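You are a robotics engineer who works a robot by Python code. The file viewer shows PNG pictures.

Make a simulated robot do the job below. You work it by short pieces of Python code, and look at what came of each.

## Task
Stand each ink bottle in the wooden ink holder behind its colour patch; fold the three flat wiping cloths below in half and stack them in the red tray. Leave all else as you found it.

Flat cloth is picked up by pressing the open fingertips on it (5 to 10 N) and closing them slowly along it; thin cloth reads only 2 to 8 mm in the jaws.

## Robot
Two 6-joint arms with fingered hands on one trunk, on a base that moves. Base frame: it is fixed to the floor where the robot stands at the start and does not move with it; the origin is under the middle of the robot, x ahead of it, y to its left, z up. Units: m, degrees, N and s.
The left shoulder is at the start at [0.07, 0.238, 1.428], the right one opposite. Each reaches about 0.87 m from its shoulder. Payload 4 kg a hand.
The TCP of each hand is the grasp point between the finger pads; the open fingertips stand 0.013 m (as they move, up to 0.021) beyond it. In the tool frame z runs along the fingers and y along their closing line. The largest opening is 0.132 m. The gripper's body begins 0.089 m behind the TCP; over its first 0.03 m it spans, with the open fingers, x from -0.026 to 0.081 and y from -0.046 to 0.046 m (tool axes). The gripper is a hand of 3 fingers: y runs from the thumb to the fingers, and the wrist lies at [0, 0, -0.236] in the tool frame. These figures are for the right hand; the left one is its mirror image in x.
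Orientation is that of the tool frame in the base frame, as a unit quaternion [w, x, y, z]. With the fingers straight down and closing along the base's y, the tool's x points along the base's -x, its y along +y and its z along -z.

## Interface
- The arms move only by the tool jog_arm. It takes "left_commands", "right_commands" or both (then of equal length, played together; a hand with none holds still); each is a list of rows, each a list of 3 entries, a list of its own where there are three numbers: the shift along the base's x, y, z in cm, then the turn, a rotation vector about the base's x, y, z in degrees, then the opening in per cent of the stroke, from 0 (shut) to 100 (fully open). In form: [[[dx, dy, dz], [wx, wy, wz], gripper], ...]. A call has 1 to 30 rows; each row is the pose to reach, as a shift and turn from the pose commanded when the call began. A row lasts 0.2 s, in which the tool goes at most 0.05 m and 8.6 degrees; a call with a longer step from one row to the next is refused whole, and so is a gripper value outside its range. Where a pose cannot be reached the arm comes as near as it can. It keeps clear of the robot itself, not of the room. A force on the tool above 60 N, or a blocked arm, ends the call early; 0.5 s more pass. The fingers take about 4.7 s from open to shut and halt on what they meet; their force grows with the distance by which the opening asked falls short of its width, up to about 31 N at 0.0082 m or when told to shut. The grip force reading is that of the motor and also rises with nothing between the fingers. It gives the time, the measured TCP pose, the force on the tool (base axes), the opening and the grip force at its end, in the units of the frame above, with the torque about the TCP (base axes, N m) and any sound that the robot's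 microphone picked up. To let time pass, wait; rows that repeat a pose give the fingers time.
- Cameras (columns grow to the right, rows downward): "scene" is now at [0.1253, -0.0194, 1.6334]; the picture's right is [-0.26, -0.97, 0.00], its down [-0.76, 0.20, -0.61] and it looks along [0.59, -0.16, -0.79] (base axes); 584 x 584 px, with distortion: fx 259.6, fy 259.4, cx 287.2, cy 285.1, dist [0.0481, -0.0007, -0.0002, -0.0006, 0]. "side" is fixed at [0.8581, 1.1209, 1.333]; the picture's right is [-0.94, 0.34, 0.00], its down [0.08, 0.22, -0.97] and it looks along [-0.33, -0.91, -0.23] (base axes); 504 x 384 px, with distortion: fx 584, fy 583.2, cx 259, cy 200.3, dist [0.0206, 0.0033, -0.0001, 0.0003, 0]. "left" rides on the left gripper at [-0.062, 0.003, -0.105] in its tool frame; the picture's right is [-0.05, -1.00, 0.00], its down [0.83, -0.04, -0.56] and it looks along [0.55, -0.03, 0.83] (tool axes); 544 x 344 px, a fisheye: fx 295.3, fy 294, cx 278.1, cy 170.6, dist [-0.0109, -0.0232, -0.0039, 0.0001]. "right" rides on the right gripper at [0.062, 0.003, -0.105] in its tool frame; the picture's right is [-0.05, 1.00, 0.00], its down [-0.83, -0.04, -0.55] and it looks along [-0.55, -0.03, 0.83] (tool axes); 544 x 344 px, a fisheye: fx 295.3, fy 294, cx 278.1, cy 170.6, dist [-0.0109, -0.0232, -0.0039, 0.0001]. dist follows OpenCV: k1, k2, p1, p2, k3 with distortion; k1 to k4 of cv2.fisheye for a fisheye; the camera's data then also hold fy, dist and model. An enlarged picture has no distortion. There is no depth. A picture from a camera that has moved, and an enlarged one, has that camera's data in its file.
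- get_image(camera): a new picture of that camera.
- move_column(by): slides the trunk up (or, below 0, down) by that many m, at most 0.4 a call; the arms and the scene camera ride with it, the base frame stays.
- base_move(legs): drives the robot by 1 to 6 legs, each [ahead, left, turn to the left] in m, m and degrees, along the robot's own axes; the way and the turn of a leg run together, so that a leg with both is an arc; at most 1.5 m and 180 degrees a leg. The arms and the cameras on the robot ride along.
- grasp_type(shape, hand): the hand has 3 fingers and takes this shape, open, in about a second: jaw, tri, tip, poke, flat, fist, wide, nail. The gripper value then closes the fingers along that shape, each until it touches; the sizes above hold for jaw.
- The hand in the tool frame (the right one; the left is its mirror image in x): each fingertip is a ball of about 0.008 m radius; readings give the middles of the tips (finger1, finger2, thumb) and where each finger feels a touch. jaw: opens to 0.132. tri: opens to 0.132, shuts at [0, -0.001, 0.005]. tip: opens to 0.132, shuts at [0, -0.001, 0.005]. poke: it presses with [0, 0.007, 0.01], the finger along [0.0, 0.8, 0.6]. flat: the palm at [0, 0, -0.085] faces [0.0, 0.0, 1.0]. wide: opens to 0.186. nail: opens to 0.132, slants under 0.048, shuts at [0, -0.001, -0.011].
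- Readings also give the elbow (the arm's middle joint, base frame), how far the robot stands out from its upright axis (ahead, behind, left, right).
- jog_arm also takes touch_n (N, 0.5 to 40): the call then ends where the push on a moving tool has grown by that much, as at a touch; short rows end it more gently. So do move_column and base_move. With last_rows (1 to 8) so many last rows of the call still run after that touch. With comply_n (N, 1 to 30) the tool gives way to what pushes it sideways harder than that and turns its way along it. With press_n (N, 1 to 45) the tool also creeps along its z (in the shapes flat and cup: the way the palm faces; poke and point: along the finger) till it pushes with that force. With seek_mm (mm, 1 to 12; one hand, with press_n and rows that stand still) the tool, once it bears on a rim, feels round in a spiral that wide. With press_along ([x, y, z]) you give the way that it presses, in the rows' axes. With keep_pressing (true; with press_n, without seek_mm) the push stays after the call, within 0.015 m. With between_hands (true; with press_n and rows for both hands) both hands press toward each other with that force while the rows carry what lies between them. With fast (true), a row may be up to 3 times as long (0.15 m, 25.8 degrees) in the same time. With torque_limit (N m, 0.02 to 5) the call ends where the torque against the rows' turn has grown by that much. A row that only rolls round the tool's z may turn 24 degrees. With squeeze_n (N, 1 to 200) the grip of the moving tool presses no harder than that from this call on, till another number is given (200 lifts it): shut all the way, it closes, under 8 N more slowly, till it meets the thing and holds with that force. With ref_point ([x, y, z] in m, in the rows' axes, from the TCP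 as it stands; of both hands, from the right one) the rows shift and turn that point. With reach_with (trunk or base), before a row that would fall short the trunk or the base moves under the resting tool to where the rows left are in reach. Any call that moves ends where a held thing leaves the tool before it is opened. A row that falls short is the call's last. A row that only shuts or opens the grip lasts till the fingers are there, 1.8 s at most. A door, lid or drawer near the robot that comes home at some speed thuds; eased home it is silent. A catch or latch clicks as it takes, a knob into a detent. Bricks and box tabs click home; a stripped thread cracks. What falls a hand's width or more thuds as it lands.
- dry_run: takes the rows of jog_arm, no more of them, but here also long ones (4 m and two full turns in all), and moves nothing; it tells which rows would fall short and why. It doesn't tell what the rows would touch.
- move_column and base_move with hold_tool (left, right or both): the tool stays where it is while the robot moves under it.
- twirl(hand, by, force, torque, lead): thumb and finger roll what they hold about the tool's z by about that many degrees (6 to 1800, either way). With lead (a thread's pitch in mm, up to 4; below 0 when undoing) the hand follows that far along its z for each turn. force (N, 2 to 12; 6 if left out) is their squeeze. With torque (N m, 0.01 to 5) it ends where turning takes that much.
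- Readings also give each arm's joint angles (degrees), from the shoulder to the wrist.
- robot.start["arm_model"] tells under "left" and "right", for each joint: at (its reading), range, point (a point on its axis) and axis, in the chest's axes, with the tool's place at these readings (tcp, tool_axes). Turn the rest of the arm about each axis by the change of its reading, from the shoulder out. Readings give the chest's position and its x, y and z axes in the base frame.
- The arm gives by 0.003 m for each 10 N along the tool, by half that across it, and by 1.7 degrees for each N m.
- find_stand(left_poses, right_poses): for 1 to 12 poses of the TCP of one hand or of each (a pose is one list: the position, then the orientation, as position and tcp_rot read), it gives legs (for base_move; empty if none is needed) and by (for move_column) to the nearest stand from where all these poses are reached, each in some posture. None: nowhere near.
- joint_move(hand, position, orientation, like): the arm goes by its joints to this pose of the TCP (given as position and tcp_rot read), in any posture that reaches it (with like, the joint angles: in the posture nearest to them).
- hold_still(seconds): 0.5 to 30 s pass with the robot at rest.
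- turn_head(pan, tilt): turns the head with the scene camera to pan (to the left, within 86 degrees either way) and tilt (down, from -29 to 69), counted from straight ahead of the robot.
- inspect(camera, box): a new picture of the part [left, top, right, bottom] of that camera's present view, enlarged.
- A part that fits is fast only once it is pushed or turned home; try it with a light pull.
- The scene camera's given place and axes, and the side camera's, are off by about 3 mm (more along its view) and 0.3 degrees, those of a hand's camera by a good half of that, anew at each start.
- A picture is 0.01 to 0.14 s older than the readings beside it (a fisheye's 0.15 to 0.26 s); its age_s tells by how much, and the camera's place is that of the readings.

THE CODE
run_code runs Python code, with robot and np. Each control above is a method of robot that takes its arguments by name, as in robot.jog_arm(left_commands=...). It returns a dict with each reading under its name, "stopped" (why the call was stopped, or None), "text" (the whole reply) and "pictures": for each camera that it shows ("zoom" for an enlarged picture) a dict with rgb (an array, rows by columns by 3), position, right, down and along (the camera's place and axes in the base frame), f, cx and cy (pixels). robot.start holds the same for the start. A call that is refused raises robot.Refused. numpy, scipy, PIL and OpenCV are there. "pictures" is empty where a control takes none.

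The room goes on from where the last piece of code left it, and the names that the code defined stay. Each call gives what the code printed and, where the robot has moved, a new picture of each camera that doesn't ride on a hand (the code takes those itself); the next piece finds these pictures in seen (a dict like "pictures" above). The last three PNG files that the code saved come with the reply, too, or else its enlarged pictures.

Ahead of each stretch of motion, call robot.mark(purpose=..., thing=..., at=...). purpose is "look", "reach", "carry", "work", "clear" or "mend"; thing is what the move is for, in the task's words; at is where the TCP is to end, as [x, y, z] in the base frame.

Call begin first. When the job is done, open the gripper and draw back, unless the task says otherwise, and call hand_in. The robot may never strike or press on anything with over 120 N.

Request:
begin()

```text
The code runs in /workdir/runs/start0.
t: 0.0
left_position: [0.4107, 0.361, 1.2087]
left_tcp_rot: [0.0, 0.0, 1.0, -0.002]
left_wrist_force: [0.0, 0.0, 0.0]
left_moment: [0.0, 0.0, 0.0]
left_width: 0.132
left_grasp_force: 0.0
left_shape: jaw
left_fingertips: [[-0.0113, 0.0739, 0.0046], [0.0127, 0.0737, 0.0045], [0.0004, -0.0755, 0.0037]]
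left_joint angles: [-19.4, 136.1, 0.0, 122.0, -58.3, 50.0, -61.6]
left_elbow: [0.175, 0.46, 1.636]
right_position: [0.3145, -0.3257, 1.3327]
right_tcp_rot: [0.001, 0.0, 1.0, 0.0]
right_wrist_force: [0.0, 0.0, 0.0]
right_moment: [0.0, 0.0, 0.0]
right_width: 0.132
right_grasp_force: 0.1
right_shape: jaw
right_fingertips: [[0.012, 0.0742, 0.0055], [-0.0119, 0.074, 0.0059], [-0.0005, -0.0751, 0.0044]]
right_joint angles: [15.4, 129.4, 0.0, 136.0, -50.5, 74.9, 125.1]
right_elbow: [0.045, -0.485, 1.633]
trunk travel left (down, up): [-0.874, 0.066]
robot x, y, heading: [-0.0009, -0.0026, 0.3]
stands out: [0.5, 0.24, 0.54, 0.57]
chest position: [0.0023, -0.0, 1.4279]
chest axes: [[1.0, 0.0, -0.0016], [0.0, 1.0, 0.0], [0.0016, 0.0, 1.0]]
head pan, tilt: [-14.9, 52.0]
at 0 s; pictures: scene, side
```

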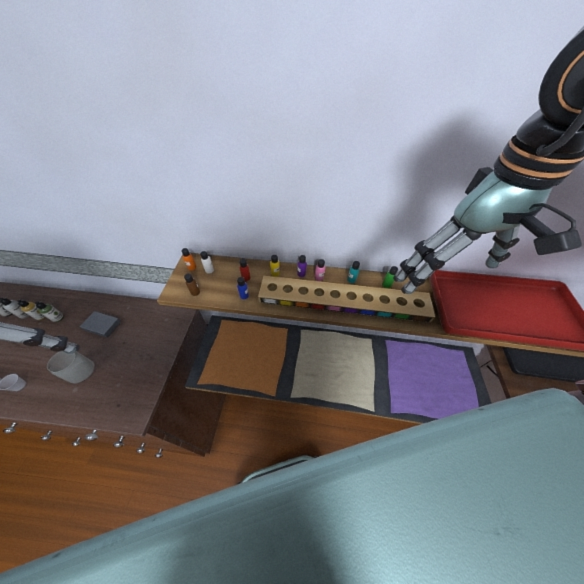

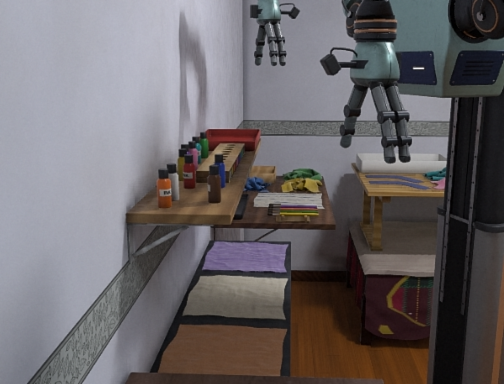

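```python
import json
from PIL import Image
print(robot.start.keys())
print(robot.start['arm_model'])
for k,v in robot.start['pictures'].items():
    print(k, {a:b for a,b in v.items() if a!='rgb'})
def sv(name,p,scale=1):
    im=Image.fromarray(p['rgb'] if isinstance(p,dict) else p)
    if scale!=1: im=im.resize((int(im.width*scale),int(im.height*scale)),Image.LANCZOS)
    im.save(name)
z1=robot.inspect(camera='scene',box=[160,220,310,340])
print(z1.keys(), {a:b for a,b in z1['pictures']['zoom'].items() if a!='rgb'}, z1['pictures']['zoom']['rgb'].shape)
z2=robot.inspect(camera='scene',box=[250,235,350,335])
z3=robot.inspect(camera='scene',box=[345,240,445,340])
```

```text
dict_keys(['stopped', 'text', 't', 'left_position', 'left_tcp_rot', 'left_wrist_force', 'left_moment', 'left_width', 'left_grasp_force', 'left_shape', 'left_fingertips', 'left_joint angles', 'left_elbow', 'right_position', 'right_tcp_rot', 'right_wrist_force', 'right_moment', 'right_width', 'right_grasp_force', 'right_shape', 'right_fingertips', 'right_joint angles', 'right_elbow', 'trunk travel left (down, up)', 'robot x, y, heading', 'stands out', 'chest position', 'chest axes', 'head pan, tilt', 'pictures', 'arm_model'])
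{'left': {'at': [-19.36, 136.1, 0.0, 121.96, -58.32, 49.96, -61.57], 'range': [[-66.0, 170.0], [-23.0, 147.0], [0.0, 0.0], [2.0, 144.0], [-164.0, 164.0], [-115.0, 115.0], [-172.0, 172.0]], 'point': [[0.0677, 0.1679, 0.0005], [0.0677, 0.2377, 0.0005], [0.0906, 0.3043, 0.066], [0.1721, 0.4599, 0.2087], [0.2613, 0.4405, 0.1562], [0.4061, 0.3617, 0.0189], [0.4062, 0.3615, -0.0361]], 'axis': [[0.0, -1.0, 0.0], [0.944, 0.0, -0.3299], [0.0, 0.0, 0.0], [-0.2288, 0.7206, -0.6545], [-0.675, 0.3671, 0.64], [0.4768, 0.879, -0.0013], [-0.0032, 0.0032, 1.0]], 'slides': [False, False, False, False, False, False, False], 'tcp': [0.4068, 0.361, -0.2175], 'tool_axes': [[-1.0, 0.0007, -0.0032], [0.0007, 1.0, -0.0032], [0.0032, -0.0032, -1.0]]}, 'right': {'at': [15.36, 129.43, 0.0, 136.03, -50.48, 74.94, 125.11], 'range': [[-66.0, 170.0], [-23.0, 147.0], [0.0, 0.0], [2.0, 144.0], [-164.0, 164.0], [-115.0, 115.0], [-172.0, 172.0]], 'point': [[0.0677, -0.1679, 0.0005], [0.0677, -0.2377, 0.0005], [0.0514, -0.312, 0.0594], [0.0423, -0.4853, 0.2047], [0.1394, -0.4452, 0.1974], [0.3091, -0.3259, 0.1425], [0.3093, -0.3259, 0.0875]], 'axis': [[0.0, -1.0, 0.0], [-0.9639, 0.0, -0.2664], [0.0, 0.0, 0.0], [-0.2057, 0.6351, 0.7445], [0.7909, 0.5559, -0.2557], [-0.5755, 0.8178, -0.002], [0.0047, 0.0008, -1.0]], 'slides': [False, False, False, False, False, False, False], 'tcp': [0.3102, -0.3258, -0.0938], 'tool_axes': [[-1.0, -0.0004, -0.0047], [-0.0004, 1.0, 0.0008], [0.0047, 0.0008, -1.0]]}}
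scene {'position': array([ 0.1253, -0.0194,  1.6334]), 'right': array([-2.576e-01, -9.663e-01,  4.000e-04]), 'down': array([-0.7623,  0.2029, -0.6145]), 'along': array([ 0.5937, -0.1586, -0.7889]), 'f': 259.6, 'cx': 287.2, 'cy': 285.1, 'fy': 259.4, 'dist': array([ 0.0481, -0.0007, -0.0002, -0.0006,  0.    ]), 'model': 'radial', 'age_s': 0.015}
right {'position': array([ 0.253 , -0.3222,  1.437 ]), 'right': array([5.080e-02, 9.987e-01, 3.000e-04]), 'down': array([ 0.83  , -0.0424,  0.5561]), 'along': array([ 0.5554, -0.028 , -0.8311]), 'f': 295.3, 'cx': 278.1, 'cy': 170.6, 'fy': 294.0, 'dist': array([-0.0109, -0.0232, -0.0039,  0.0001]), 'model': 'fisheye', 'age_s': 0.182}
left {'position': array([0.4719, 0.3643, 1.3134]), 'right': array([ 0.052 , -0.9987,  0.0038]), 'down': array([-0.8306, -0.0411,  0.5554]), 'along': array([-0.5544, -0.0321, -0.8316]), 'f': 295.3, 'cx': 278.1, 'cy': 170.6, 'fy': 294.0, 'dist': array([-0.0109, -0.0232, -0.0039,  0.0001]), 'model': 'fisheye', 'age_s': 0.228}
side {'position': array([0.8581, 1.1209, 1.333 ]), 'right': array([-0.9402,  0.3405,  0.    ]), 'down': array([ 0.0788,  0.2174, -0.9729]), 'along': array([-0.3313, -0.9147, -0.2313]), 'f': 584.0, 'cx': 259.0, 'cy': 200.3, 'fy': 583.2, 'dist': array([ 0.0206,  0.0033, -0.0001,  0.0003,  0.    ]), 'model': 'radial', 'age_s': 0.016}
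dict_keys(['stopped', 'text', '3.93 times; it has an f, cx and cy of its own', 'pictures']) {'position': array([ 0.1253, -0.0194,  1.6334]), 'right': array([-2.576e-01, -9.663e-01,  4.000e-04]), 'down': array([-0.7623,  0.2029, -0.6145]), 'along': array([ 0.5937, -0.1586, -0.7889]), 'f': 1021.0, 'cx': 494.4, 'cy': 311.9, 'age_s': 0.015} (584, 584, 3)
at 0 s; pictures: 002_zoom.png, 003_zoom.png, 004_zoom.png
```

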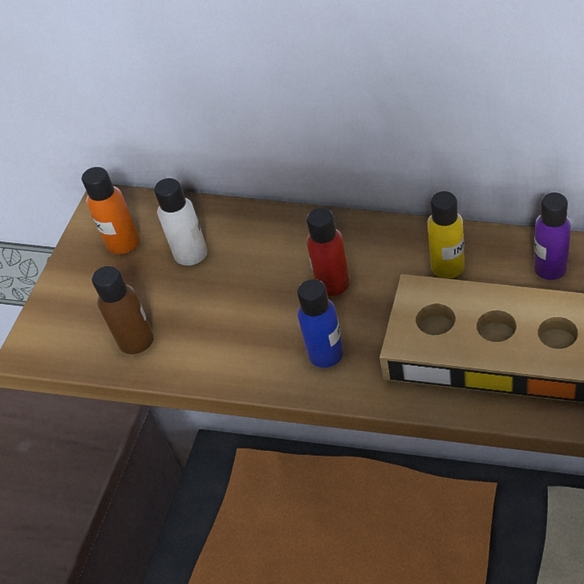

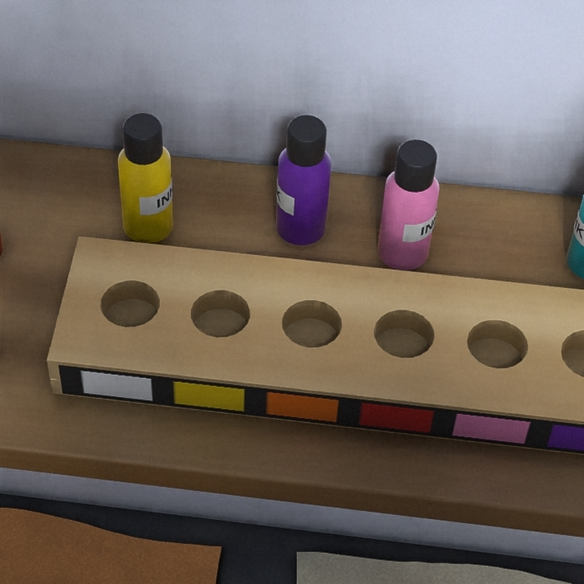

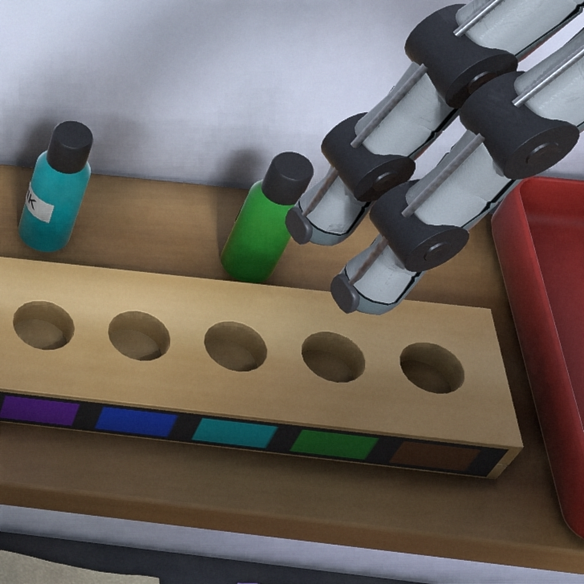

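```python
pl=robot.get_image(camera='left')['pictures']['left']
pr=robot.get_image(camera='right')['pictures']['right']
sv('l.png',pl,2); sv('r.png',pr,2)
zs=robot.inspect(camera='side',box=[120,110,280,240])['pictures']['zoom']
sv('zs.png',zs,2)
print(zs['rgb'].shape,{a:b for a,b in zs.items() if a!='rgb'})
```

```text
(383, 504, 3) {'position': array([0.8581, 1.1209, 1.333 ]), 'right': array([-0.9402,  0.3405,  0.    ]), 'down': array([ 0.0788,  0.2174, -0.9729]), 'along': array([-0.3313, -0.9147, -0.2313]), 'f': 1716.9, 'cx': 425.2, 'cy': 265.7, 'age_s': 0.016}
at 0 s; pictures: l.png, r.png, zs.png
```

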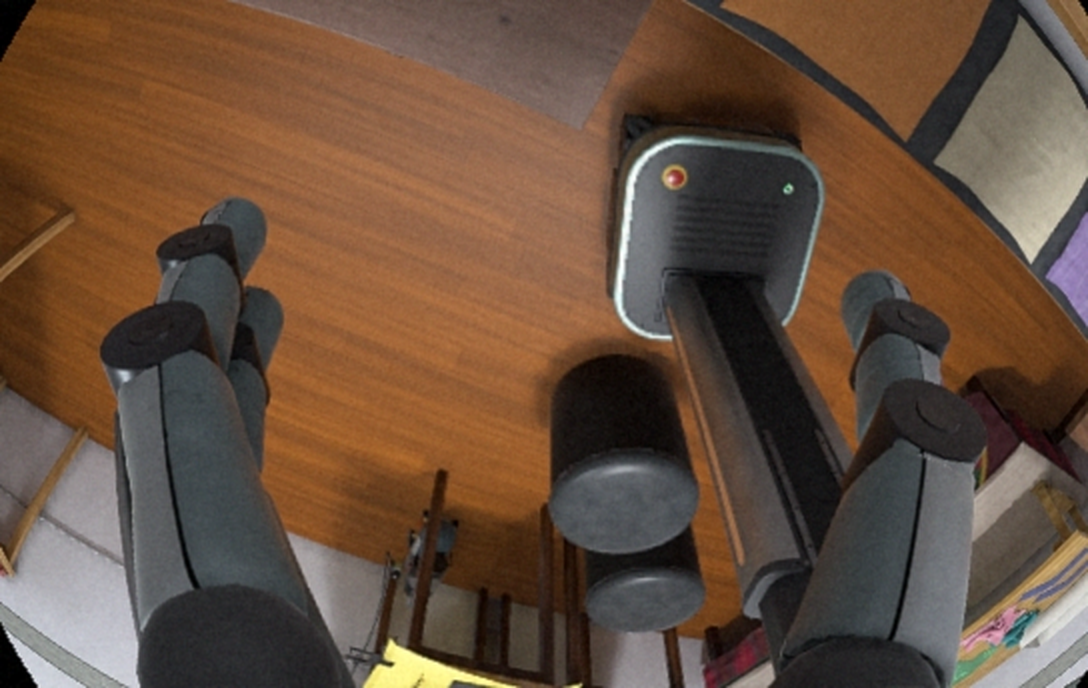

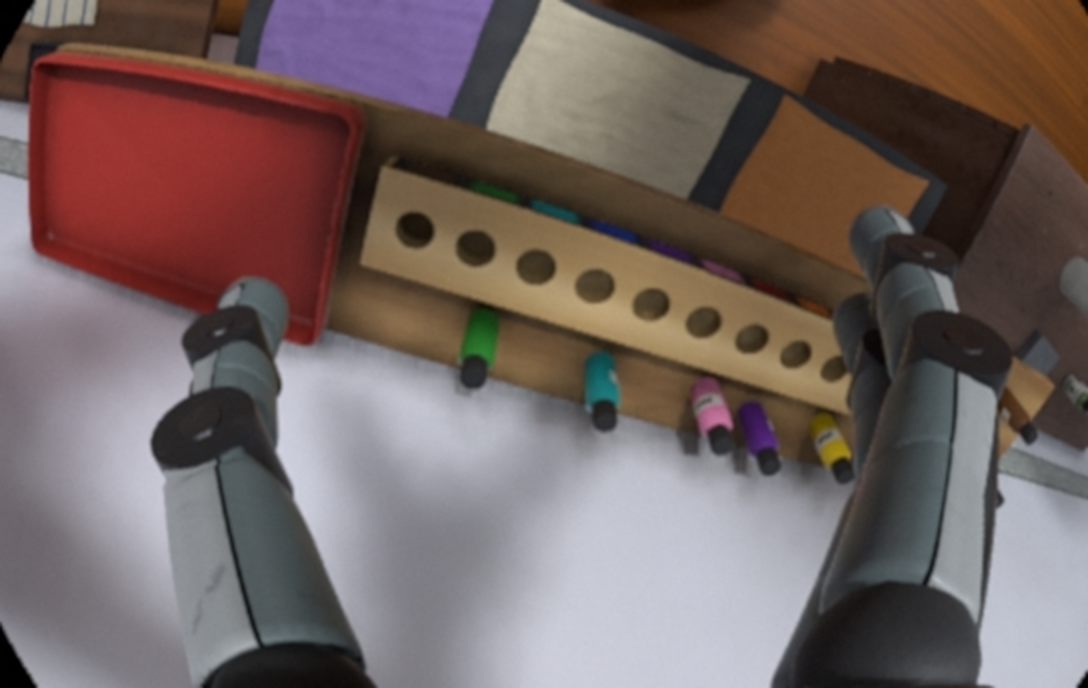

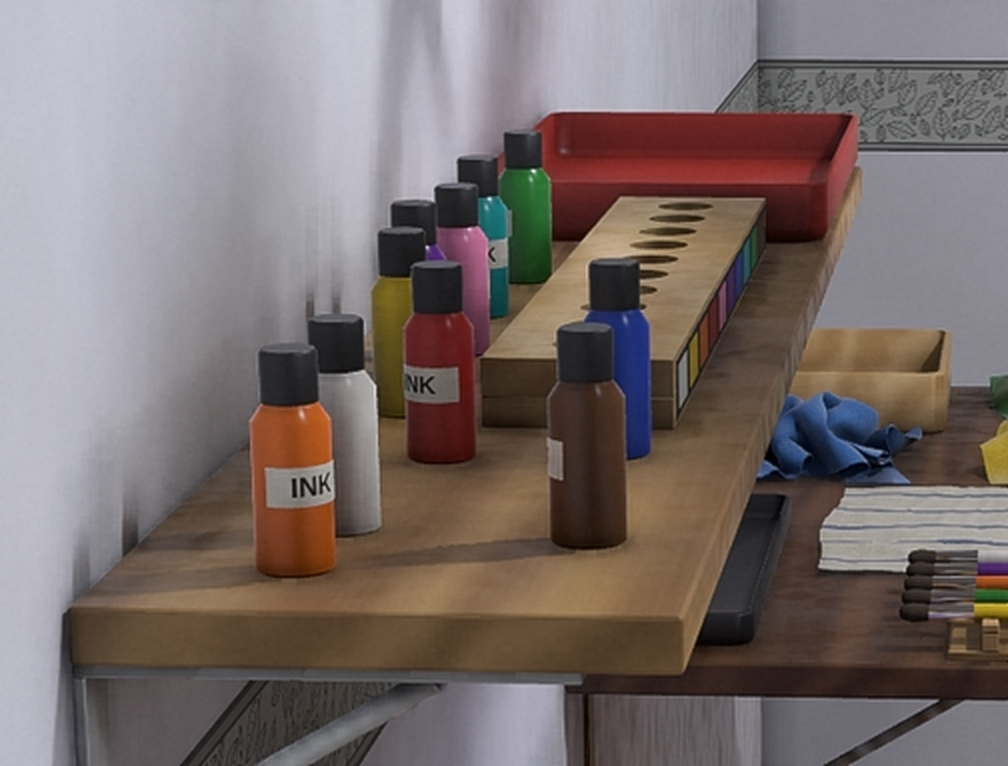

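```python
import cv2
from scipy.spatial.transform import Rotation as Rot
from scipy.optimize import least_squares
from PIL import ImageDraw
np.set_printoptions(precision=4,suppress=True,linewidth=160)
def camR(p):
    R=np.array([p['right'],p['down'],p['along']],float)
    U,_,V=np.linalg.svd(R); return U@V
def Kof(p): return np.array([[p['f'],0,p['cx']],[0,p.get('fy',p['f']),p['cy']],[0,0,1.]])
def ray(p,u,v):
    K=Kof(p); pt=np.array([[[u,v]]],float)
    if 'dist' in p and p.get('model')=='fisheye':
        n=cv2.fisheye.undistortPoints(pt,K,np.array(p['dist'],float))[0,0]
    elif 'dist' in p:
        n=cv2.undistortPoints(pt,K,np.array(p['dist'],float))[0,0]
    else: n=np.array([(u-K[0,2])/K[0,0],(v-K[1,2])/K[1,1]])
    d=camR(p).T@np.array([n[0],n[1],1.]); return np.array(p['position'],float),d/np.linalg.norm(d)
def proj(p,X):
    X=np.atleast_2d(np.array(X,float)); c=(X-np.array(p['position']))@camR(p).T; K=Kof(p)
    if 'dist' in p and p.get('model')=='fisheye':
        o=cv2.fisheye.projectPoints(c.reshape(-1,1,3),np.zeros(3),np.zeros(3),K,np.array(p['dist'],float))[0][:,0]
    elif 'dist' in p:
        o=cv2.projectPoints(c.reshape(-1,1,3),np.zeros(3),np.zeros(3),K,np.array(p['dist'],float))[0][:,0]
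    else: o=np.c_[c[:,0]/c[:,2]*K[0,0]+K[0,2],c[:,1]/c[:,2]*K[1,1]+K[1,2]]
    return o if len(o)>1 else o[0]
def tri(*obs):
    A=np.zeros((3,3));b=np.zeros(3);rs=[]
    for p,u,v in obs:
        o,d=ray(p,u,v);M=np.eye(3)-np.outer(d,d);A+=M;b+=M@o;rs.append((o,M))
    X=np.linalg.solve(A,b);return X,[round(float(np.linalg.norm(M@(X-o))),4) for o,M in rs]
def onz(p,u,v,z):
    o,d=ray(p,u,v);return o+d*(z-o[2])/d[2]
Z1=z1['pictures']['zoom'];Z2=z2['pictures']['zoom'];Z3=z3['pictures']['zoom']
caps={'orange':((Z1,95,175),(zs,287/2,347/2)),'white':((Z1,167,186),(zs,335/2,318/2)),'brown':((Z1,106,275),(zs,585/2,327/2)),
'red':((Z1,320,217),(zs,436/2,264/2)),'blue':((Z1,312,288),(zs,614/2,261/2)),'yellow':((Z2,142,125),(zs,401/2,229/2)),
'purple':((Z2,307,127),(zs,413/2,202/2)),'pink':((Z2,417,151),(zs,456/2,185/2)),'teal':((Z3,73,134),(zs,477/2,157/2)),'green':((Z3,292,165),(zs,523/2,131/2))}
for k,o in caps.items(): print(k,*tri(*o))
print('holder corner back-left',tri((Z2,79,237),(zs,481/2,358/2)))
print('holder corner front-left',tri((Z2,48,360),(zs,675/2,360/2)))
print('holder corner front-right',tri((Z3,523,447),(zs,766/2,199/2)))
print('holder corner back-right',tri((Z3,490,309),(zs,620/2,197/2)))
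print('holder bottom front-left',tri((Z2,53,393),(zs,675/2,428/2)))
S0=robot.start['pictures']['scene'];SD=robot.start['pictures']['side']
z4=robot.inspect(camera='scene',box=[180,300,340,440])['pictures']['zoom']
z5=robot.inspect(camera='scene',box=[340,300,500,440])['pictures']['zoom']
z6=robot.inspect(camera='side',box=[120,220,340,384])['pictures']['zoom']
```

```text
orange [0.6718 0.1123 1.149 ] [0.0003, 0.0003]
white [0.6481 0.0663 1.1492] [0.0001, 0.0001]
brown [0.5789 0.108  1.1492] [0.0004, 0.0004]
red [ 0.5937 -0.0276  1.1495] [0.0001, 0.0001]
blue [ 0.5348 -0.0134  1.1499] [0.0008, 0.0008]
yellow [ 0.5879 -0.1085  1.1502] [0.0002, 0.0002]
purple [ 0.5676 -0.1784  1.1502] [0.0004, 0.0004]
pink [ 0.5408 -0.2201  1.1506] [0.0007, 0.0007]
teal [ 0.5116 -0.3029  1.1506] [0.0004, 0.0004]
green [ 0.4704 -0.3845  1.1512] [0.0008, 0.0008]
holder corner back-left (array([ 0.5679, -0.0728,  1.1072]), [0.0002, 0.0002])
holder corner front-left (array([ 0.5035, -0.0459,  1.1075]), [0.0009, 0.0009])
holder corner front-right (array([ 0.3407, -0.4299,  1.1088]), [0.0015, 0.0015])
holder corner back-right (array([ 0.4048, -0.4571,  1.1089]), [0.0009, 0.0009])
holder bottom front-left (array([ 0.5037, -0.046 ,  1.0824]), [0.0008, 0.0008])
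at 0 s; pictures: 008_zoom.png, 009_zoom.png, 010_zoom.png
```

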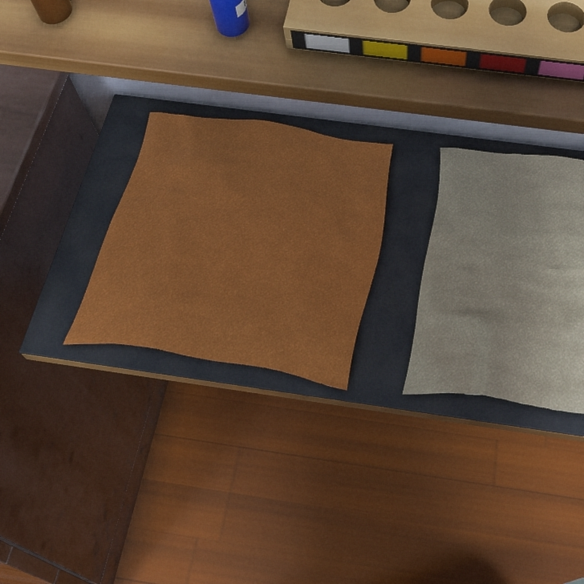

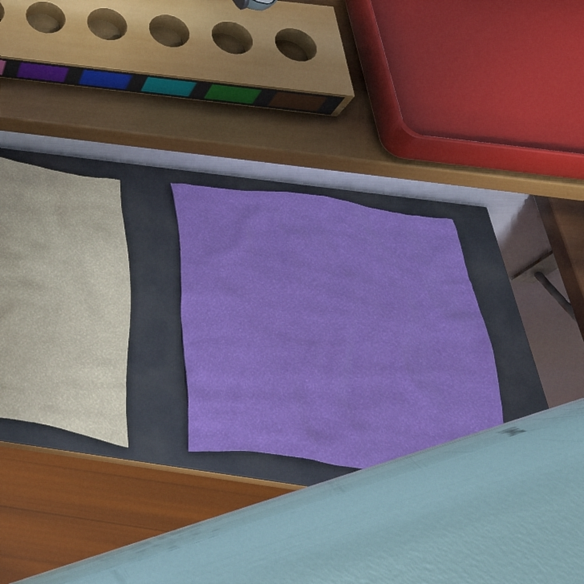

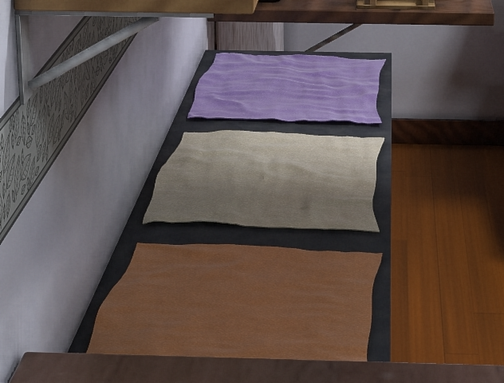

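```python
C={}
C['or_br']=tri((z4,392,144),(z6,137,243))
C['or_fr']=tri((z4,347,390),(z6,382,253))
C['be_bl']=tri((z4,440,148),(z6,143,224))
C['be_fl']=tri((z4,402,394),(z6,379,231))
C['be_br']=tri((z5,120,179),(z6,184,132))
C['be_fr']=tri((z5,128,447),(z6,384,137))
C['pu_bl']=tri((z5,171,183),(z6,187,118))
C['pu_fl']=tri((z5,189,451),(z6,382,122))
C['pu_br']=tri((z5,453,219),(z6,217,53))
C['sh_br']=tri((z5,487,207),(z6,206,51))
for k,v in C.items(): print(k,*v)
# frame along shelf
e=np.array([0.3407+0.4048-0.5035-0.5679,-0.4299-0.4571+0.0459+0.0728]);e/=np.linalg.norm(e)
print(e,np.degrees(np.arctan2(-e[0],-e[1])))
print('upper front-left',tri((S0,158,301),(zs,683/2,618/2)))
print('upper back-left',tri((Z1,86,186),(zs,72/2,607/2)))
z7=robot.inspect(camera='scene',box=[420,240,584,400])['pictures']['zoom']
z8=robot.inspect(camera='side',box=[190,115,275,180])['pictures']['zoom']
z9=robot.inspect(camera='scene',box=[0,250,250,500])['pictures']['zoom']
```

```text
or_br [ 0.5989 -0.1478  0.7257] [0.0007, 0.0007]
or_fr [ 0.3681 -0.0436  0.7237] [0.001, 0.001]
be_bl [ 0.582  -0.1962  0.7235] [0.0009, 0.0009]
be_fl [ 0.3518 -0.0909  0.7248] [0.0008, 0.0008]
be_br [ 0.4741 -0.4432  0.7266] [0.0015, 0.0015]
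be_fr [ 0.2436 -0.3373  0.7275] [0.0011, 0.0011]
pu_bl [ 0.4574 -0.4913  0.7264] [0.001, 0.001]
pu_fl [ 0.2268 -0.3853  0.7287] [0.0016, 0.0016]
pu_br [ 0.3487 -0.7363  0.7317] [0.0019, 0.0019]
sh_br [ 0.353  -0.7853  0.7212] [0.0025, 0.0025]
[-0.3905 -0.9206] 22.985844017189432
upper front-left (array([0.5769, 0.2011, 1.0791]), [0.0005, 0.0005])
upper back-left (array([0.741 , 0.1379, 1.0801]), [0.0016, 0.0016])
at 0 s; pictures: 011_zoom.png, 012_zoom.png, 013_zoom.png
```

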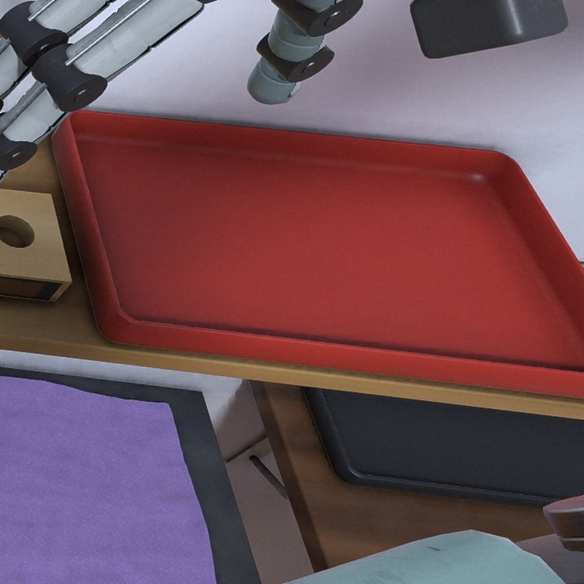

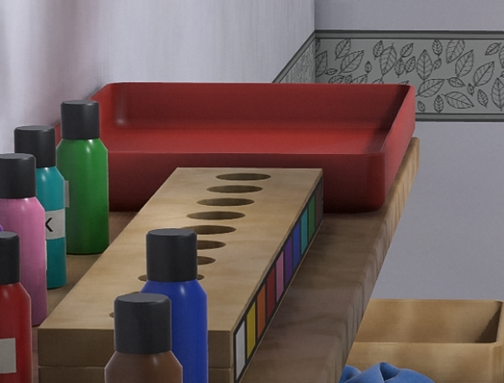

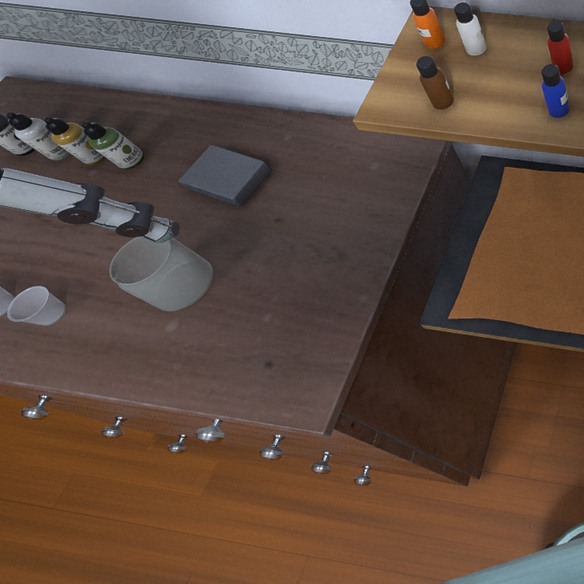

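```python
TH=np.radians(-23.0)
A_=np.array([np.cos(TH),np.sin(TH),0]);L_=np.array([-np.sin(TH),np.cos(TH),0]);UP=np.array([0,0,1.])
RW=np.c_[A_,L_,UP]
def W(X): return np.array(X,float)@RW   # base->wall
def B(w): return RW@np.array(w,float)
capW={k:W(tri(*o)[0]) for k,o in caps.items()}
for k,v in capW.items(): print(k,v)
for k,v in C.items(): print(k,W(v[0]))
for n,X in dict(hbl=[0.5679,-0.0728,1.1072],hfl=[0.5035,-0.0459,1.1075],hfr=[0.3407,-0.4299,1.1088],hbr=[0.4048,-0.4571,1.1089],ufl=[0.5769,0.2011,1.0791],ubl=[0.741,0.1379,1.0801]).items(): print(n,W(X))
holes=[(Z2,130,303),(Z2,220,313),(Z2,312,323),(Z2,404,333),(Z2,497,344),(Z3,43,325),(Z3,139,335),(Z3,235,346),(Z3,333,356),(Z3,432,367)]
for i,h in enumerate(holes): print(i,W(onz(*h,1.1073+i*0.00015)))
print('hole dia',W(onz(Z2,101,303,1.1075))-W(onz(Z2,160,303,1.1075)))
zl=0.724
for n,o in dict(or_bl=(z4,150,112),or_fl=(z4,63,344),sh_bl=(z4,114,95),sh_fl=(z4,22,353),sh_f=(z5,300,485)).items(): print(n,W(onz(*o,zl)))
print('tray bl',W(tri((z7,72,111),(z8,72,153))[0]))
print('tray br',W(tri((z7,505,152),(z8,105,83))[0]))
print('tray fl',W(tri((z7,128,320),(z8,383,152))[0]))
for n,o in dict(bl=(z7,66,112),br=(z7,510,152),fl=(z7,120,320),f=(z7,580,373),l=(z7,100,260),r=(z7,580,266),b=(z7,300,131)).items(): print(n,W(onz(*o,1.112)))
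for n,o in dict(bl=(pr,318/2,343/2),br=(pr,34/2,250/2),fl=(pr,362/2,103/2),fr=(pr,36/2,55/2)).items(): print('r',n,W(onz(*o,1.112)))
for n,o in dict(a=(z7,0,334),b=(z7,580,400)).items(): print('shelf front',n,W(onz(*o,1.081)))
print('chest of drawers', W(onz(z9,332,432,0.8)),W(onz(z9,446,145,0.8)))
print('robot',W([0,0,0]),'L',W(robot.start['left_position']),'R',W(robot.start['right_position']))
```

```text
orange [0.5745 0.3659 1.149 ]
white [0.5707 0.3143 1.1492]
brown [0.4907 0.3256 1.1492]
red [0.5573 0.2066 1.1495]
blue [0.4976 0.1967 1.1499]
yellow [0.5835 0.1299 1.1502]
purple [0.5922 0.0576 1.1502]
pink [0.5838 0.0087 1.1506]
teal [ 0.5893 -0.079   1.1506]
green [ 0.5833 -0.1702  1.1512]
or_br [0.6091 0.098  0.7257]
or_fr [0.3559 0.1037 0.7237]
be_bl [0.6124 0.0468 0.7235]
be_fl [0.3593 0.0538 0.7248]
be_br [ 0.6096 -0.2227  0.7266]
be_fr [ 0.356  -0.2153  0.7275]
pu_bl [ 0.613  -0.2735  0.7264]
pu_fl [ 0.3594 -0.266   0.7287]
pu_br [ 0.6087 -0.5415  0.7317]
sh_br [ 0.6318 -0.5849  0.7212]
hbl [0.5512 0.1549 1.1072]
hfl [0.4814 0.1545 1.1075]
hfr [ 0.4816 -0.2626  1.1088]
hbr [ 0.5512 -0.2626  1.1089]
ufl [0.4525 0.4105 1.0791]
ubl [0.6282 0.4165 1.0801]
0 [0.5176 0.1255 1.1073]
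1 [0.5176 0.0857 1.1075]
2 [0.5177 0.0456 1.1076]
3 [0.5178 0.0058 1.1078]
4 [ 0.5175 -0.0339  1.1079]
5 [ 0.5176 -0.0738  1.108 ]
6 [ 0.518  -0.1138  1.1082]
7 [ 0.5178 -0.1535  1.1083]
8 [ 0.5182 -0.1935  1.1085]
9 [ 0.5182 -0.2335  1.1086]
hole dia [-0.0036  0.0255  0.    ]
or_bl [0.6124 0.3659 0.724 ]
or_fl [0.3599 0.3733 0.724 ]
sh_bl [0.6277 0.4118 0.724 ]
sh_fl [0.3466 0.4081 0.724 ]
sh_f [ 0.3484 -0.3575  0.724 ]
tray bl [ 0.6104 -0.2827  1.1183]
tray br [ 0.6298 -0.578   1.1133]
tray fl [ 0.4546 -0.2879  1.1141]
bl [ 0.627  -0.2856  1.112 ]
br [ 0.6323 -0.5833  1.112 ]
fl [ 0.4573 -0.285   1.112 ]
f [ 0.4587 -0.5445  1.112 ]
l [ 0.5004 -0.2824  1.112 ]
r [ 0.5386 -0.583   1.112 ]
b [ 0.6318 -0.4456  1.112 ]
r bl [ 0.622  -0.2799  1.112 ]
r br [ 0.6271 -0.5704  1.112 ]
r fl [ 0.448  -0.2817  1.112 ]
r fr [ 0.455  -0.5715  1.112 ]
shelf front a [ 0.4558 -0.2255  1.081 ]
shelf front b [ 0.4593 -0.5693  1.081 ]
chest of drawers [0.1946 0.4342 0.8   ] [0.597  0.4411 0.8   ]
robot [0. 0. 0.] L [0.237  0.4928 1.2087] R [ 0.4168 -0.1769  1.3327]
at 0 s; pictures: none, as the robot has not moved
```

```python
AM=robot.start['arm_model']
def rotv(ax,ang):
    x,y,z=ax;c,s=np.cos(ang),np.sin(ang);t=1-c
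    return np.array([[t*x*x+c,t*x*y-s*z,t*x*z+s*y],[t*x*y+s*z,t*y*y+c,t*y*z-s*x],[t*x*z-s*y,t*y*z+s*x,t*z*z+c]])
ARM={}
for h in AM:
    m=AM[h];ax=np.array(m['axis'],float)
    for i in range(7):
        if i!=2: ax[i]/=np.linalg.norm(ax[i])
    U,_,V=np.linalg.svd(np.array(m['tool_axes']).T)
    ARM[h]=dict(at=np.array(m['at']),rg=np.array(m['range']),pt=np.array(m['point']),ax=ax,tcp=np.array(m['tcp']),R=U@V)
def fk(h,q):
    m=ARM[h];R=np.eye(3);t=np.zeros(3);P=[];AX=[]
    for i in range(7):
        P.append(R@m['pt'][i]+t);AX.append(R@m['ax'][i])
        if i==2: continue
        Ri=rotv(m['ax'][i],np.radians(q[i]-m['at'][i]))
        t=t+R@(m['pt'][i]-Ri@m['pt'][i]);R=R@Ri
    return R@m['tcp']+t,R@m['R'],np.array(P),np.array(AX)
IDX=[0,1,3,4,5,6]
def ik(h,p,Rt,q0,it=40):
    q=np.array(q0,float)
    for _ in range(it):
        x,R,P,AX=fk(h,q)
        e=np.r_[p-x,0.3*Rot.from_matrix(Rt@R.T).as_rotvec()]
        if np.linalg.norm(e)<2e-5: return q,True
        J=np.array([np.r_[np.cross(AX[i],x-P[i]),0.3*AX[i]] for i in IDX]).T
        dq=np.linalg.solve(J.T@J+1e-5*np.eye(6),J.T@e);n=np.abs(dq).max()
        if n>0.4:dq*=0.4/n
        q[IDX]+=np.degrees(dq)
    return q,False
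def margin(h,q):
    rg=ARM[h]['rg'];return min(min(q[i]-rg[i,0],rg[i,1]-q[i]) for i in IDX)
for h in ARM:
    x,R,P,AX=fk(h,np.zeros(7));print(h,x);print(R);print(P);print(AX)
# measure bottle
print(zs['f'])
d=np.dot(tri(*caps['orange'])[0]-zs['position'],zs['along'])
print('body',(335-251)/2*d/zs['f'],'cap',(318-258)/2*d/zs['f'],'cap h',(404-350)/2*d/zs['f'],'h',(570-347)/2*d/zs['f']/0.98)
z10=robot.inspect(camera='side',box=[150,160,195,215])['pictures']['zoom']
z11=robot.inspect(camera='side',box=[300,0,504,200])['pictures']['zoom']
z12=robot.inspect(camera='side',box=[120,190,260,290])['pictures']['zoom']
```

```text
left [ 0.0692  0.238  -0.8719]
[[-0.0001  1.      0.0018]
 [ 1.      0.      0.0002]
 [ 0.0002  0.0018 -1.    ]]
[[ 0.0677  0.1679  0.0005]
 [ 0.0677  0.2377  0.0005]
 [ 0.0679  0.2378 -0.0957]
 [ 0.0981  0.2378 -0.32  ]
 [ 0.0683  0.2378 -0.4209]
 [ 0.0686  0.2379 -0.6355]
 [ 0.0688  0.2379 -0.6905]]
[[ 0.     -1.      0.    ]
 [ 1.      0.      0.0017]
 [ 0.      0.      0.    ]
 [-0.0001 -1.     -0.0001]
 [-0.0018 -0.0002  1.    ]
 [-0.0001 -1.     -0.0002]
 [-0.0018 -0.0001  1.    ]]
right [ 0.0691 -0.2378 -0.8719]
[[-0.0001  1.      0.0016]
 [ 1.      0.0001  0.    ]
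 [ 0.      0.0016 -1.    ]]
[[ 0.0677 -0.1679  0.0005]
 [ 0.0677 -0.2377  0.0005]
 [ 0.0678 -0.2377 -0.0957]
 [ 0.0981 -0.2377 -0.32  ]
 [ 0.0683 -0.2378 -0.421 ]
 [ 0.0687 -0.2378 -0.6356]
 [ 0.0689 -0.2378 -0.6906]]
[[ 0.     -1.      0.    ]
 [-1.      0.     -0.0016]
 [ 0.      0.      0.    ]
 [ 0.0001 -1.     -0.    ]
 [ 0.0016  0.     -1.    ]
 [ 0.0001 -1.      0.    ]
 [ 0.0016  0.     -1.    ]]
1716.9
body 0.025119108231615273 cap 0.01794222016543948 cap h 0.016147998148895535 h 0.06804617511722796
at 0 s; pictures: 014_zoom.png, 015_zoom.png, 016_zoom.png
```

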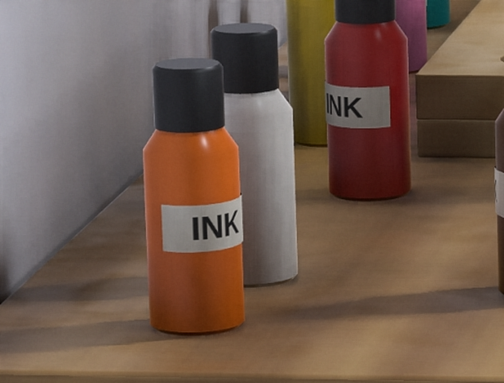

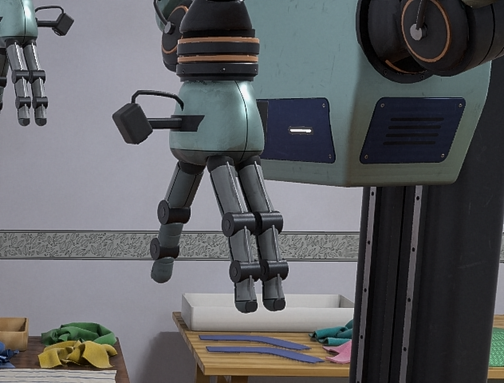

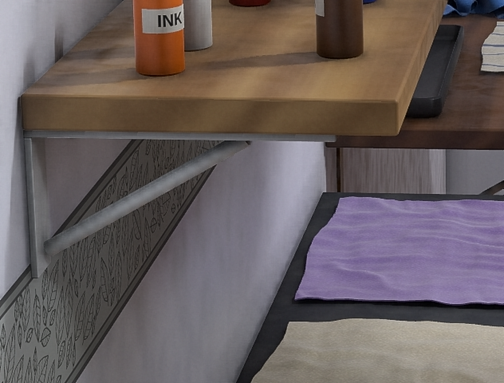

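```python
def rect(p,a0,a1,l0,l1,z,res=0.0002):
    aa=np.arange(a1,a0,-res);ll=np.arange(l1,l0,-res)
    LL,AA=np.meshgrid(ll,aa);X=np.c_[AA.ravel(),LL.ravel(),np.full(AA.size,z)]@RW.T
    uv=proj(p,X).astype(np.float32).reshape(AA.shape+(2,))
    return cv2.remap(p['rgb'],uv[...,0],uv[...,1],cv2.INTER_CUBIC)
def fithole(p,a,l,z,r0=0.013,dr=0.003,sign=1):
    g=cv2.GaussianBlur(p['rgb'].astype(np.float32).mean(2),(0,0),0.7)
    c=np.array([a,l]);r=r0
    for it in range(3):
        pts=[]
        for t in np.linspace(0,2*np.pi,72,endpoint=False):
            rr=np.linspace(r-dr,r+dr,61);P=np.c_[c[0]+rr*np.cos(t),c[1]+rr*np.sin(t),np.full(61,z)]
            uv=proj(p,P@RW.T).astype(np.float32);v=cv2.remap(g,uv[None,:,0],uv[None,:,1],cv2.INTER_CUBIC)[0]
            dv=np.convolve(np.gradient(v)*sign,np.ones(5)/5,'same');i=np.argmax(dv[3:-3])+3;pts.append(P[i,:2])
        pts=np.array(pts)
        s=least_squares(lambda x:np.linalg.norm(pts-x[:2],axis=1)-x[2],np.r_[c,r],loss='soft_l1',f_scale=0.0002)
        c=s.x[:2];r=s.x[2]
    return c,r,np.median(np.abs(s.fun))
for i in range(10):
    print(i,fithole(Z2 if i<5 else Z3,0.5177,0.1255-0.0399*i,1.1073+i*0.00015),fithole(pr,0.5177-0.003,0.1255-0.0399*i+0.003,1.1073+i*0.00015,dr=0.005) if 1<i else '')
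d=np.linalg.norm(tri(*caps['orange'])[0]-[0,0,.04]-z10['position'])
def angw(p,u0,u1,v): return np.arccos(ray(p,u0,v)[1]@ray(p,u1,v)[1])
print('body',angw(z10,146,243.5,260)*d,'cap',angw(z10,153.5,224,100)*(d-0.008))
d=np.linalg.norm(tri(*caps['yellow'])[0]-[0,0,.03]-Z2['position']);print('body',angw(Z2,119.5,172.5,190)*d)
sv('a.png',np.vstack([rect(Z2,0.47,0.56,-0.06,0.17,1.1075),rect(Z3,0.47,0.56,-0.28,-0.05,1.1083)[:,:1150]]))
```

```text
0 (array([0.5176, 0.1256]), np.float64(0.012832015444090218), np.float64(9.120688704518896e-05)) 
1 (array([0.5176, 0.0857]), np.float64(0.012853827841826138), np.float64(1.2792595370025167e-05)) 
2 (array([0.5177, 0.0458]), np.float64(0.012846241133793816), np.float64(7.4743761512985e-05)) (array([0.5168, 0.0442]), np.float64(0.012199106768356296), np.float64(0.00037902897137130284))
3 (array([0.5178, 0.006 ]), np.float64(0.012841116695678988), np.float64(1.3617681014067677e-05)) (array([0.5169, 0.0045]), np.float64(0.012154647463498688), np.float64(0.0003879408097531619))
4 (array([ 0.5178, -0.0339]), np.float64(0.012828136693218022), np.float64(9.2816908464354e-05)) (array([ 0.5169, -0.0352]), np.float64(0.012265668233172182), np.float64(0.00029878231614385766))
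5 (array([ 0.5178, -0.0738]), np.float64(0.012830236338610737), np.float64(8.64136476236791e-05)) (array([ 0.5171, -0.0746]), np.float64(0.012258990545256752), np.float64(0.0002697086919754583))
6 (array([ 0.5179, -0.1137]), np.float64(0.01284342619191322), np.float64(8.798155539862466e-05)) (array([ 0.5171, -0.1142]), np.float64(0.012478955223463956), np.float64(0.000286552942623447))
7 (array([ 0.5179, -0.1535]), np.float64(0.012823724223017521), np.float64(2.1455240819509384e-05)) (array([ 0.5173, -0.1537]), np.float64(0.012243808868006066), np.float64(0.00027774350373129843))
8 (array([ 0.518 , -0.1934]), np.float64(0.01283995840051867), np.float64(9.423722441603312e-05)) (array([ 0.5174, -0.1929]), np.float64(0.01222094798411353), np.float64(0.0002735299848513244))
9 (array([ 0.5181, -0.2333]), np.float64(0.01282714861703105), np.float64(9.680570673697726e-05)) (array([ 0.5174, -0.2322]), np.float64(0.011971724005346893), np.float64(0.0003003471816101543))
body 0.02456762785857182 cap 0.017604711650754414
body 0.024218576858129778
at 0 s; pictures: a.png
```

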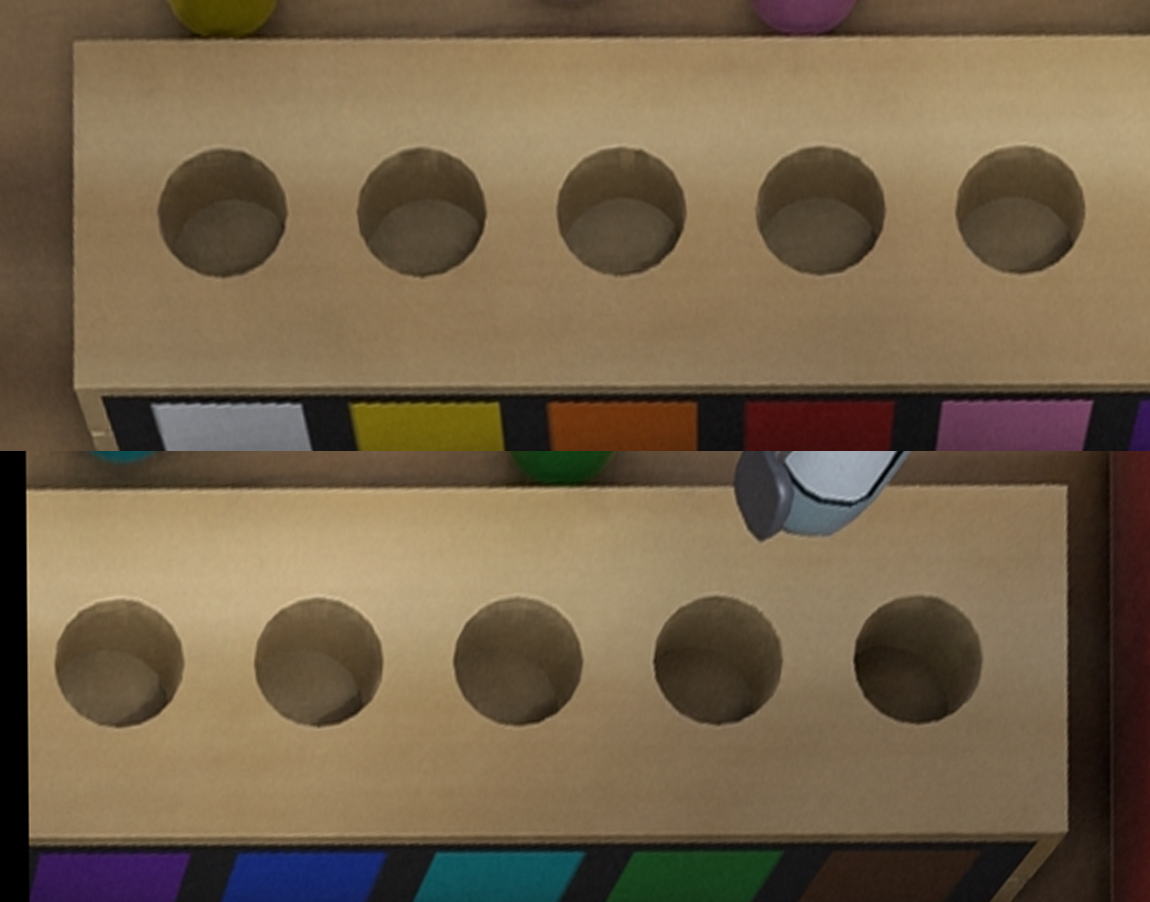

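```python
def Rz(d): return rotv([0,0,1],np.radians(d))
def Ry(d): return rotv([0,1,0],np.radians(d))
def Rx(d): return rotv([1,0,0],np.radians(d))
SG={'left':1,'right':-1}
def aik(h,p,Rt):
    # closed form, chest frame; returns list of q
    s=SG[h];w=p-0.2363*Rt[:,2];d=w-np.array([0.0677,s*0.2377,0.0005])
    u=np.array([0.030,-0.3205]);f=np.array([-0.030,-0.3155])  # x,z
    D2=d@d;lu,lf=np.linalg.norm(u),np.linalg.norm(f)
    c=(D2-lu**2-lf**2)/(2*lu*lf)
    if abs(c)>1:return []
    q4=np.arccos(c)+np.arctan2(.03,.3205)+np.arctan2(.03,.3155)
    fx=f[0]*np.cos(q4)-f[1]*np.sin(q4);fz=f[0]*np.sin(q4)+f[1]*np.cos(q4)
    X=u[0]+fx;Zd=-(u[1]+fz)
    sn=s*d[1]/Zd
    if abs(sn)>1:return []
    out=[]
    for q2 in (np.arcsin(sn),np.pi-np.arcsin(sn)):
        zz=-Zd*np.cos(q2)
        q1=np.arctan2(d[2],d[0])-np.arctan2(zz,X);q1=(q1+np.radians(128))%(2*np.pi)-np.radians(128)
        R4=rotv([0,-1,0],q1)@rotv([s,0,0],q2)@rotv([0,-1,0],q4)
        R0=np.array([[0,1,0],[1,0,0],[0,0,-1.]])
        M=R4.T@Rt@R0.T
        a,b,c_=Rot.from_matrix(M).as_euler('ZYZ',degrees=True)
        for (a1,b1,c1) in ((a,b,c_),(a+180,-b,c_+180)):
            wr=lambda x:(x+180)%360-180
            if h=='left': q=[np.degrees(q1),np.degrees(q2),0,np.degrees(q4),wr(a1),-b1,wr(c1)]
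            else: q=[np.degrees(q1),np.degrees(q2),0,np.degrees(q4),wr(-a1),b1,wr(-c1)]
            out.append(np.array(q))
    return out
for h in ARM:
    print([np.round(q,1) for q in aik(h,ARM[h]['tcp'],ARM[h]['R'])])
def Rbot(h,t,psi=0):
    # wall frame; tilt t toward wall, camera toward robot
    R=np.array([[-1,0,0],[0,1,0],[0,0,-1.]]) if h=='right' else np.array([[1,0,0],[0,-1,0],[0,0,-1.]])
    return Rz(psi)@Ry(-t)@R
def toch(st,p,R):
    Rb=Rz(st[2]);return Rb.T@(np.array(p)-[st[0],st[1],st[3]]),Rb.T@R
def best(h,st,p,R,up=None):
    qs=aik(h,*toch(st,p,R));qs=[q for q in qs if up is None or (q[1]>90)==up]
    if not qs:return -99,None
    q=max(qs,key=lambda q:margin(h,q));return margin(h,q),q
order=['white','yellow','orange','red','pink','purple','blue','teal','green','brown']
holeW={k:np.array([0.5176+0.00005*i,0.1256-0.03988*i,1.1075]) for i,k in enumerate(order)}
import itertools,warnings
warnings.filterwarnings('ignore')
pts=[(0.575,0.366,1.14),(0.49,0.326,1.14),(0.49,0.326,1.24),(0.583,-0.17,1.14),(0.518,-0.233,1.15),(0.518,-0.233,1.24),(0.518,0.05,1.24),(0.59,0.05,1.14)]
for h in ('left','right'):
  for up in (False,True):
    for t in (15,25):
        res=[]
        for a0,l0,yaw,z in itertools.product((-0.2,-0.1,0,0.05),np.arange(-0.5,0.51,0.1),(-23,0,23),(1.3,1.4,1.49)):
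            m=99
            for p in pts:
                m=min(m,best(h,(a0,l0,yaw,z),p,Rbot(h,t),up)[0])
                if m<-20:break
            res.append((round(m,1),a0,round(l0,2),yaw,z))
        res.sort(reverse=True);print(h,up,t,[tuple(float(x) for x in r) for r in res[:4]])
```

```text
[array([  25.4,   44. ,    0. ,  122. ,   62.8, -134.9,  121.4]), array([  25.4,   44. ,    0. ,  122. , -117.2,  134.9,  -58.6]), array([-19.2, 136. ,   0. , 122. , 121.6, -50. , 118.5]), array([-19.2, 136. ,   0. , 122. , -58.4,  50. , -61.5])]
[array([ 45.4,  50.7,   0. , 136.1, 110.2, 144.4, -16.6]), array([  45.4,   50.7,    0. ,  136.1,  -69.8, -144.4,  163.4]), array([ 15.5, 129.3,   0. , 136.1, 129.5,  75. , -54.8]), array([ 15.5, 129.3,   0. , 136.1, -50.5, -75. , 125.2])]
left False 15 [(0.7, -0.2, -0.1, -23.0, 1.49), (-9.5, -0.2, -0.1, -23.0, 1.4), (-13.0, -0.1, -0.2, 0.0, 1.4), (-17.3, -0.1, -0.1, 0.0, 1.4)]
left False 25 [(-18.2, -0.1, -0.2, 0.0, 1.3), (-18.8, -0.1, -0.2, 0.0, 1.49), (-18.8, -0.1, -0.2, 0.0, 1.4), (-20.0, -0.1, 0.2, -23.0, 1.4)]
left True 15 [(-21.0, -0.2, 0.3, -23.0, 1.4), (-21.1, -0.2, 0.3, -23.0, 1.3), (-21.6, -0.2, 0.3, -23.0, 1.49), (-21.7, 0.05, -0.2, 23.0, 1.4)]
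left True 25 [(-20.1, 0.05, 0.2, -23.0, 1.4), (-20.4, 0.05, 0.2, -23.0, 1.3), (-20.5, -0.2, -0.0, 0.0, 1.4), (-20.5, -0.2, -0.0, 0.0, 1.3)]
right False 15 [(-8.7, -0.2, 0.3, 23.0, 1.4), (-13.8, 0.05, 0.5, 0.0, 1.49), (-15.8, -0.2, 0.3, 23.0, 1.3), (-16.4, -0.1, 0.3, 0.0, 1.4)]
right False 25 [(6.9, -0.2, 0.3, 23.0, 1.49), (-2.5, 0.0, 0.5, 0.0, 1.49), (-3.3, -0.2, 0.3, 23.0, 1.4), (-10.6, -0.1, 0.4, 0.0, 1.4)]
right True 15 [(-24.8, -0.2, 0.4, 23.0, 1.4), (-24.9, -0.2, 0.4, 23.0, 1.3), (-25.1, -0.2, 0.4, 23.0, 1.49), (-27.4, -0.1, 0.4, 23.0, 1.4)]
right True 25 [(-25.5, -0.2, 0.4, 23.0, 1.4), (-25.5, -0.2, 0.4, 23.0, 1.3), (-25.9, -0.2, 0.4, 23.0, 1.49), (-29.4, -0.1, 0.4, 23.0, 1.4)]
at 0 s; pictures: none, as the robot has not moved
```

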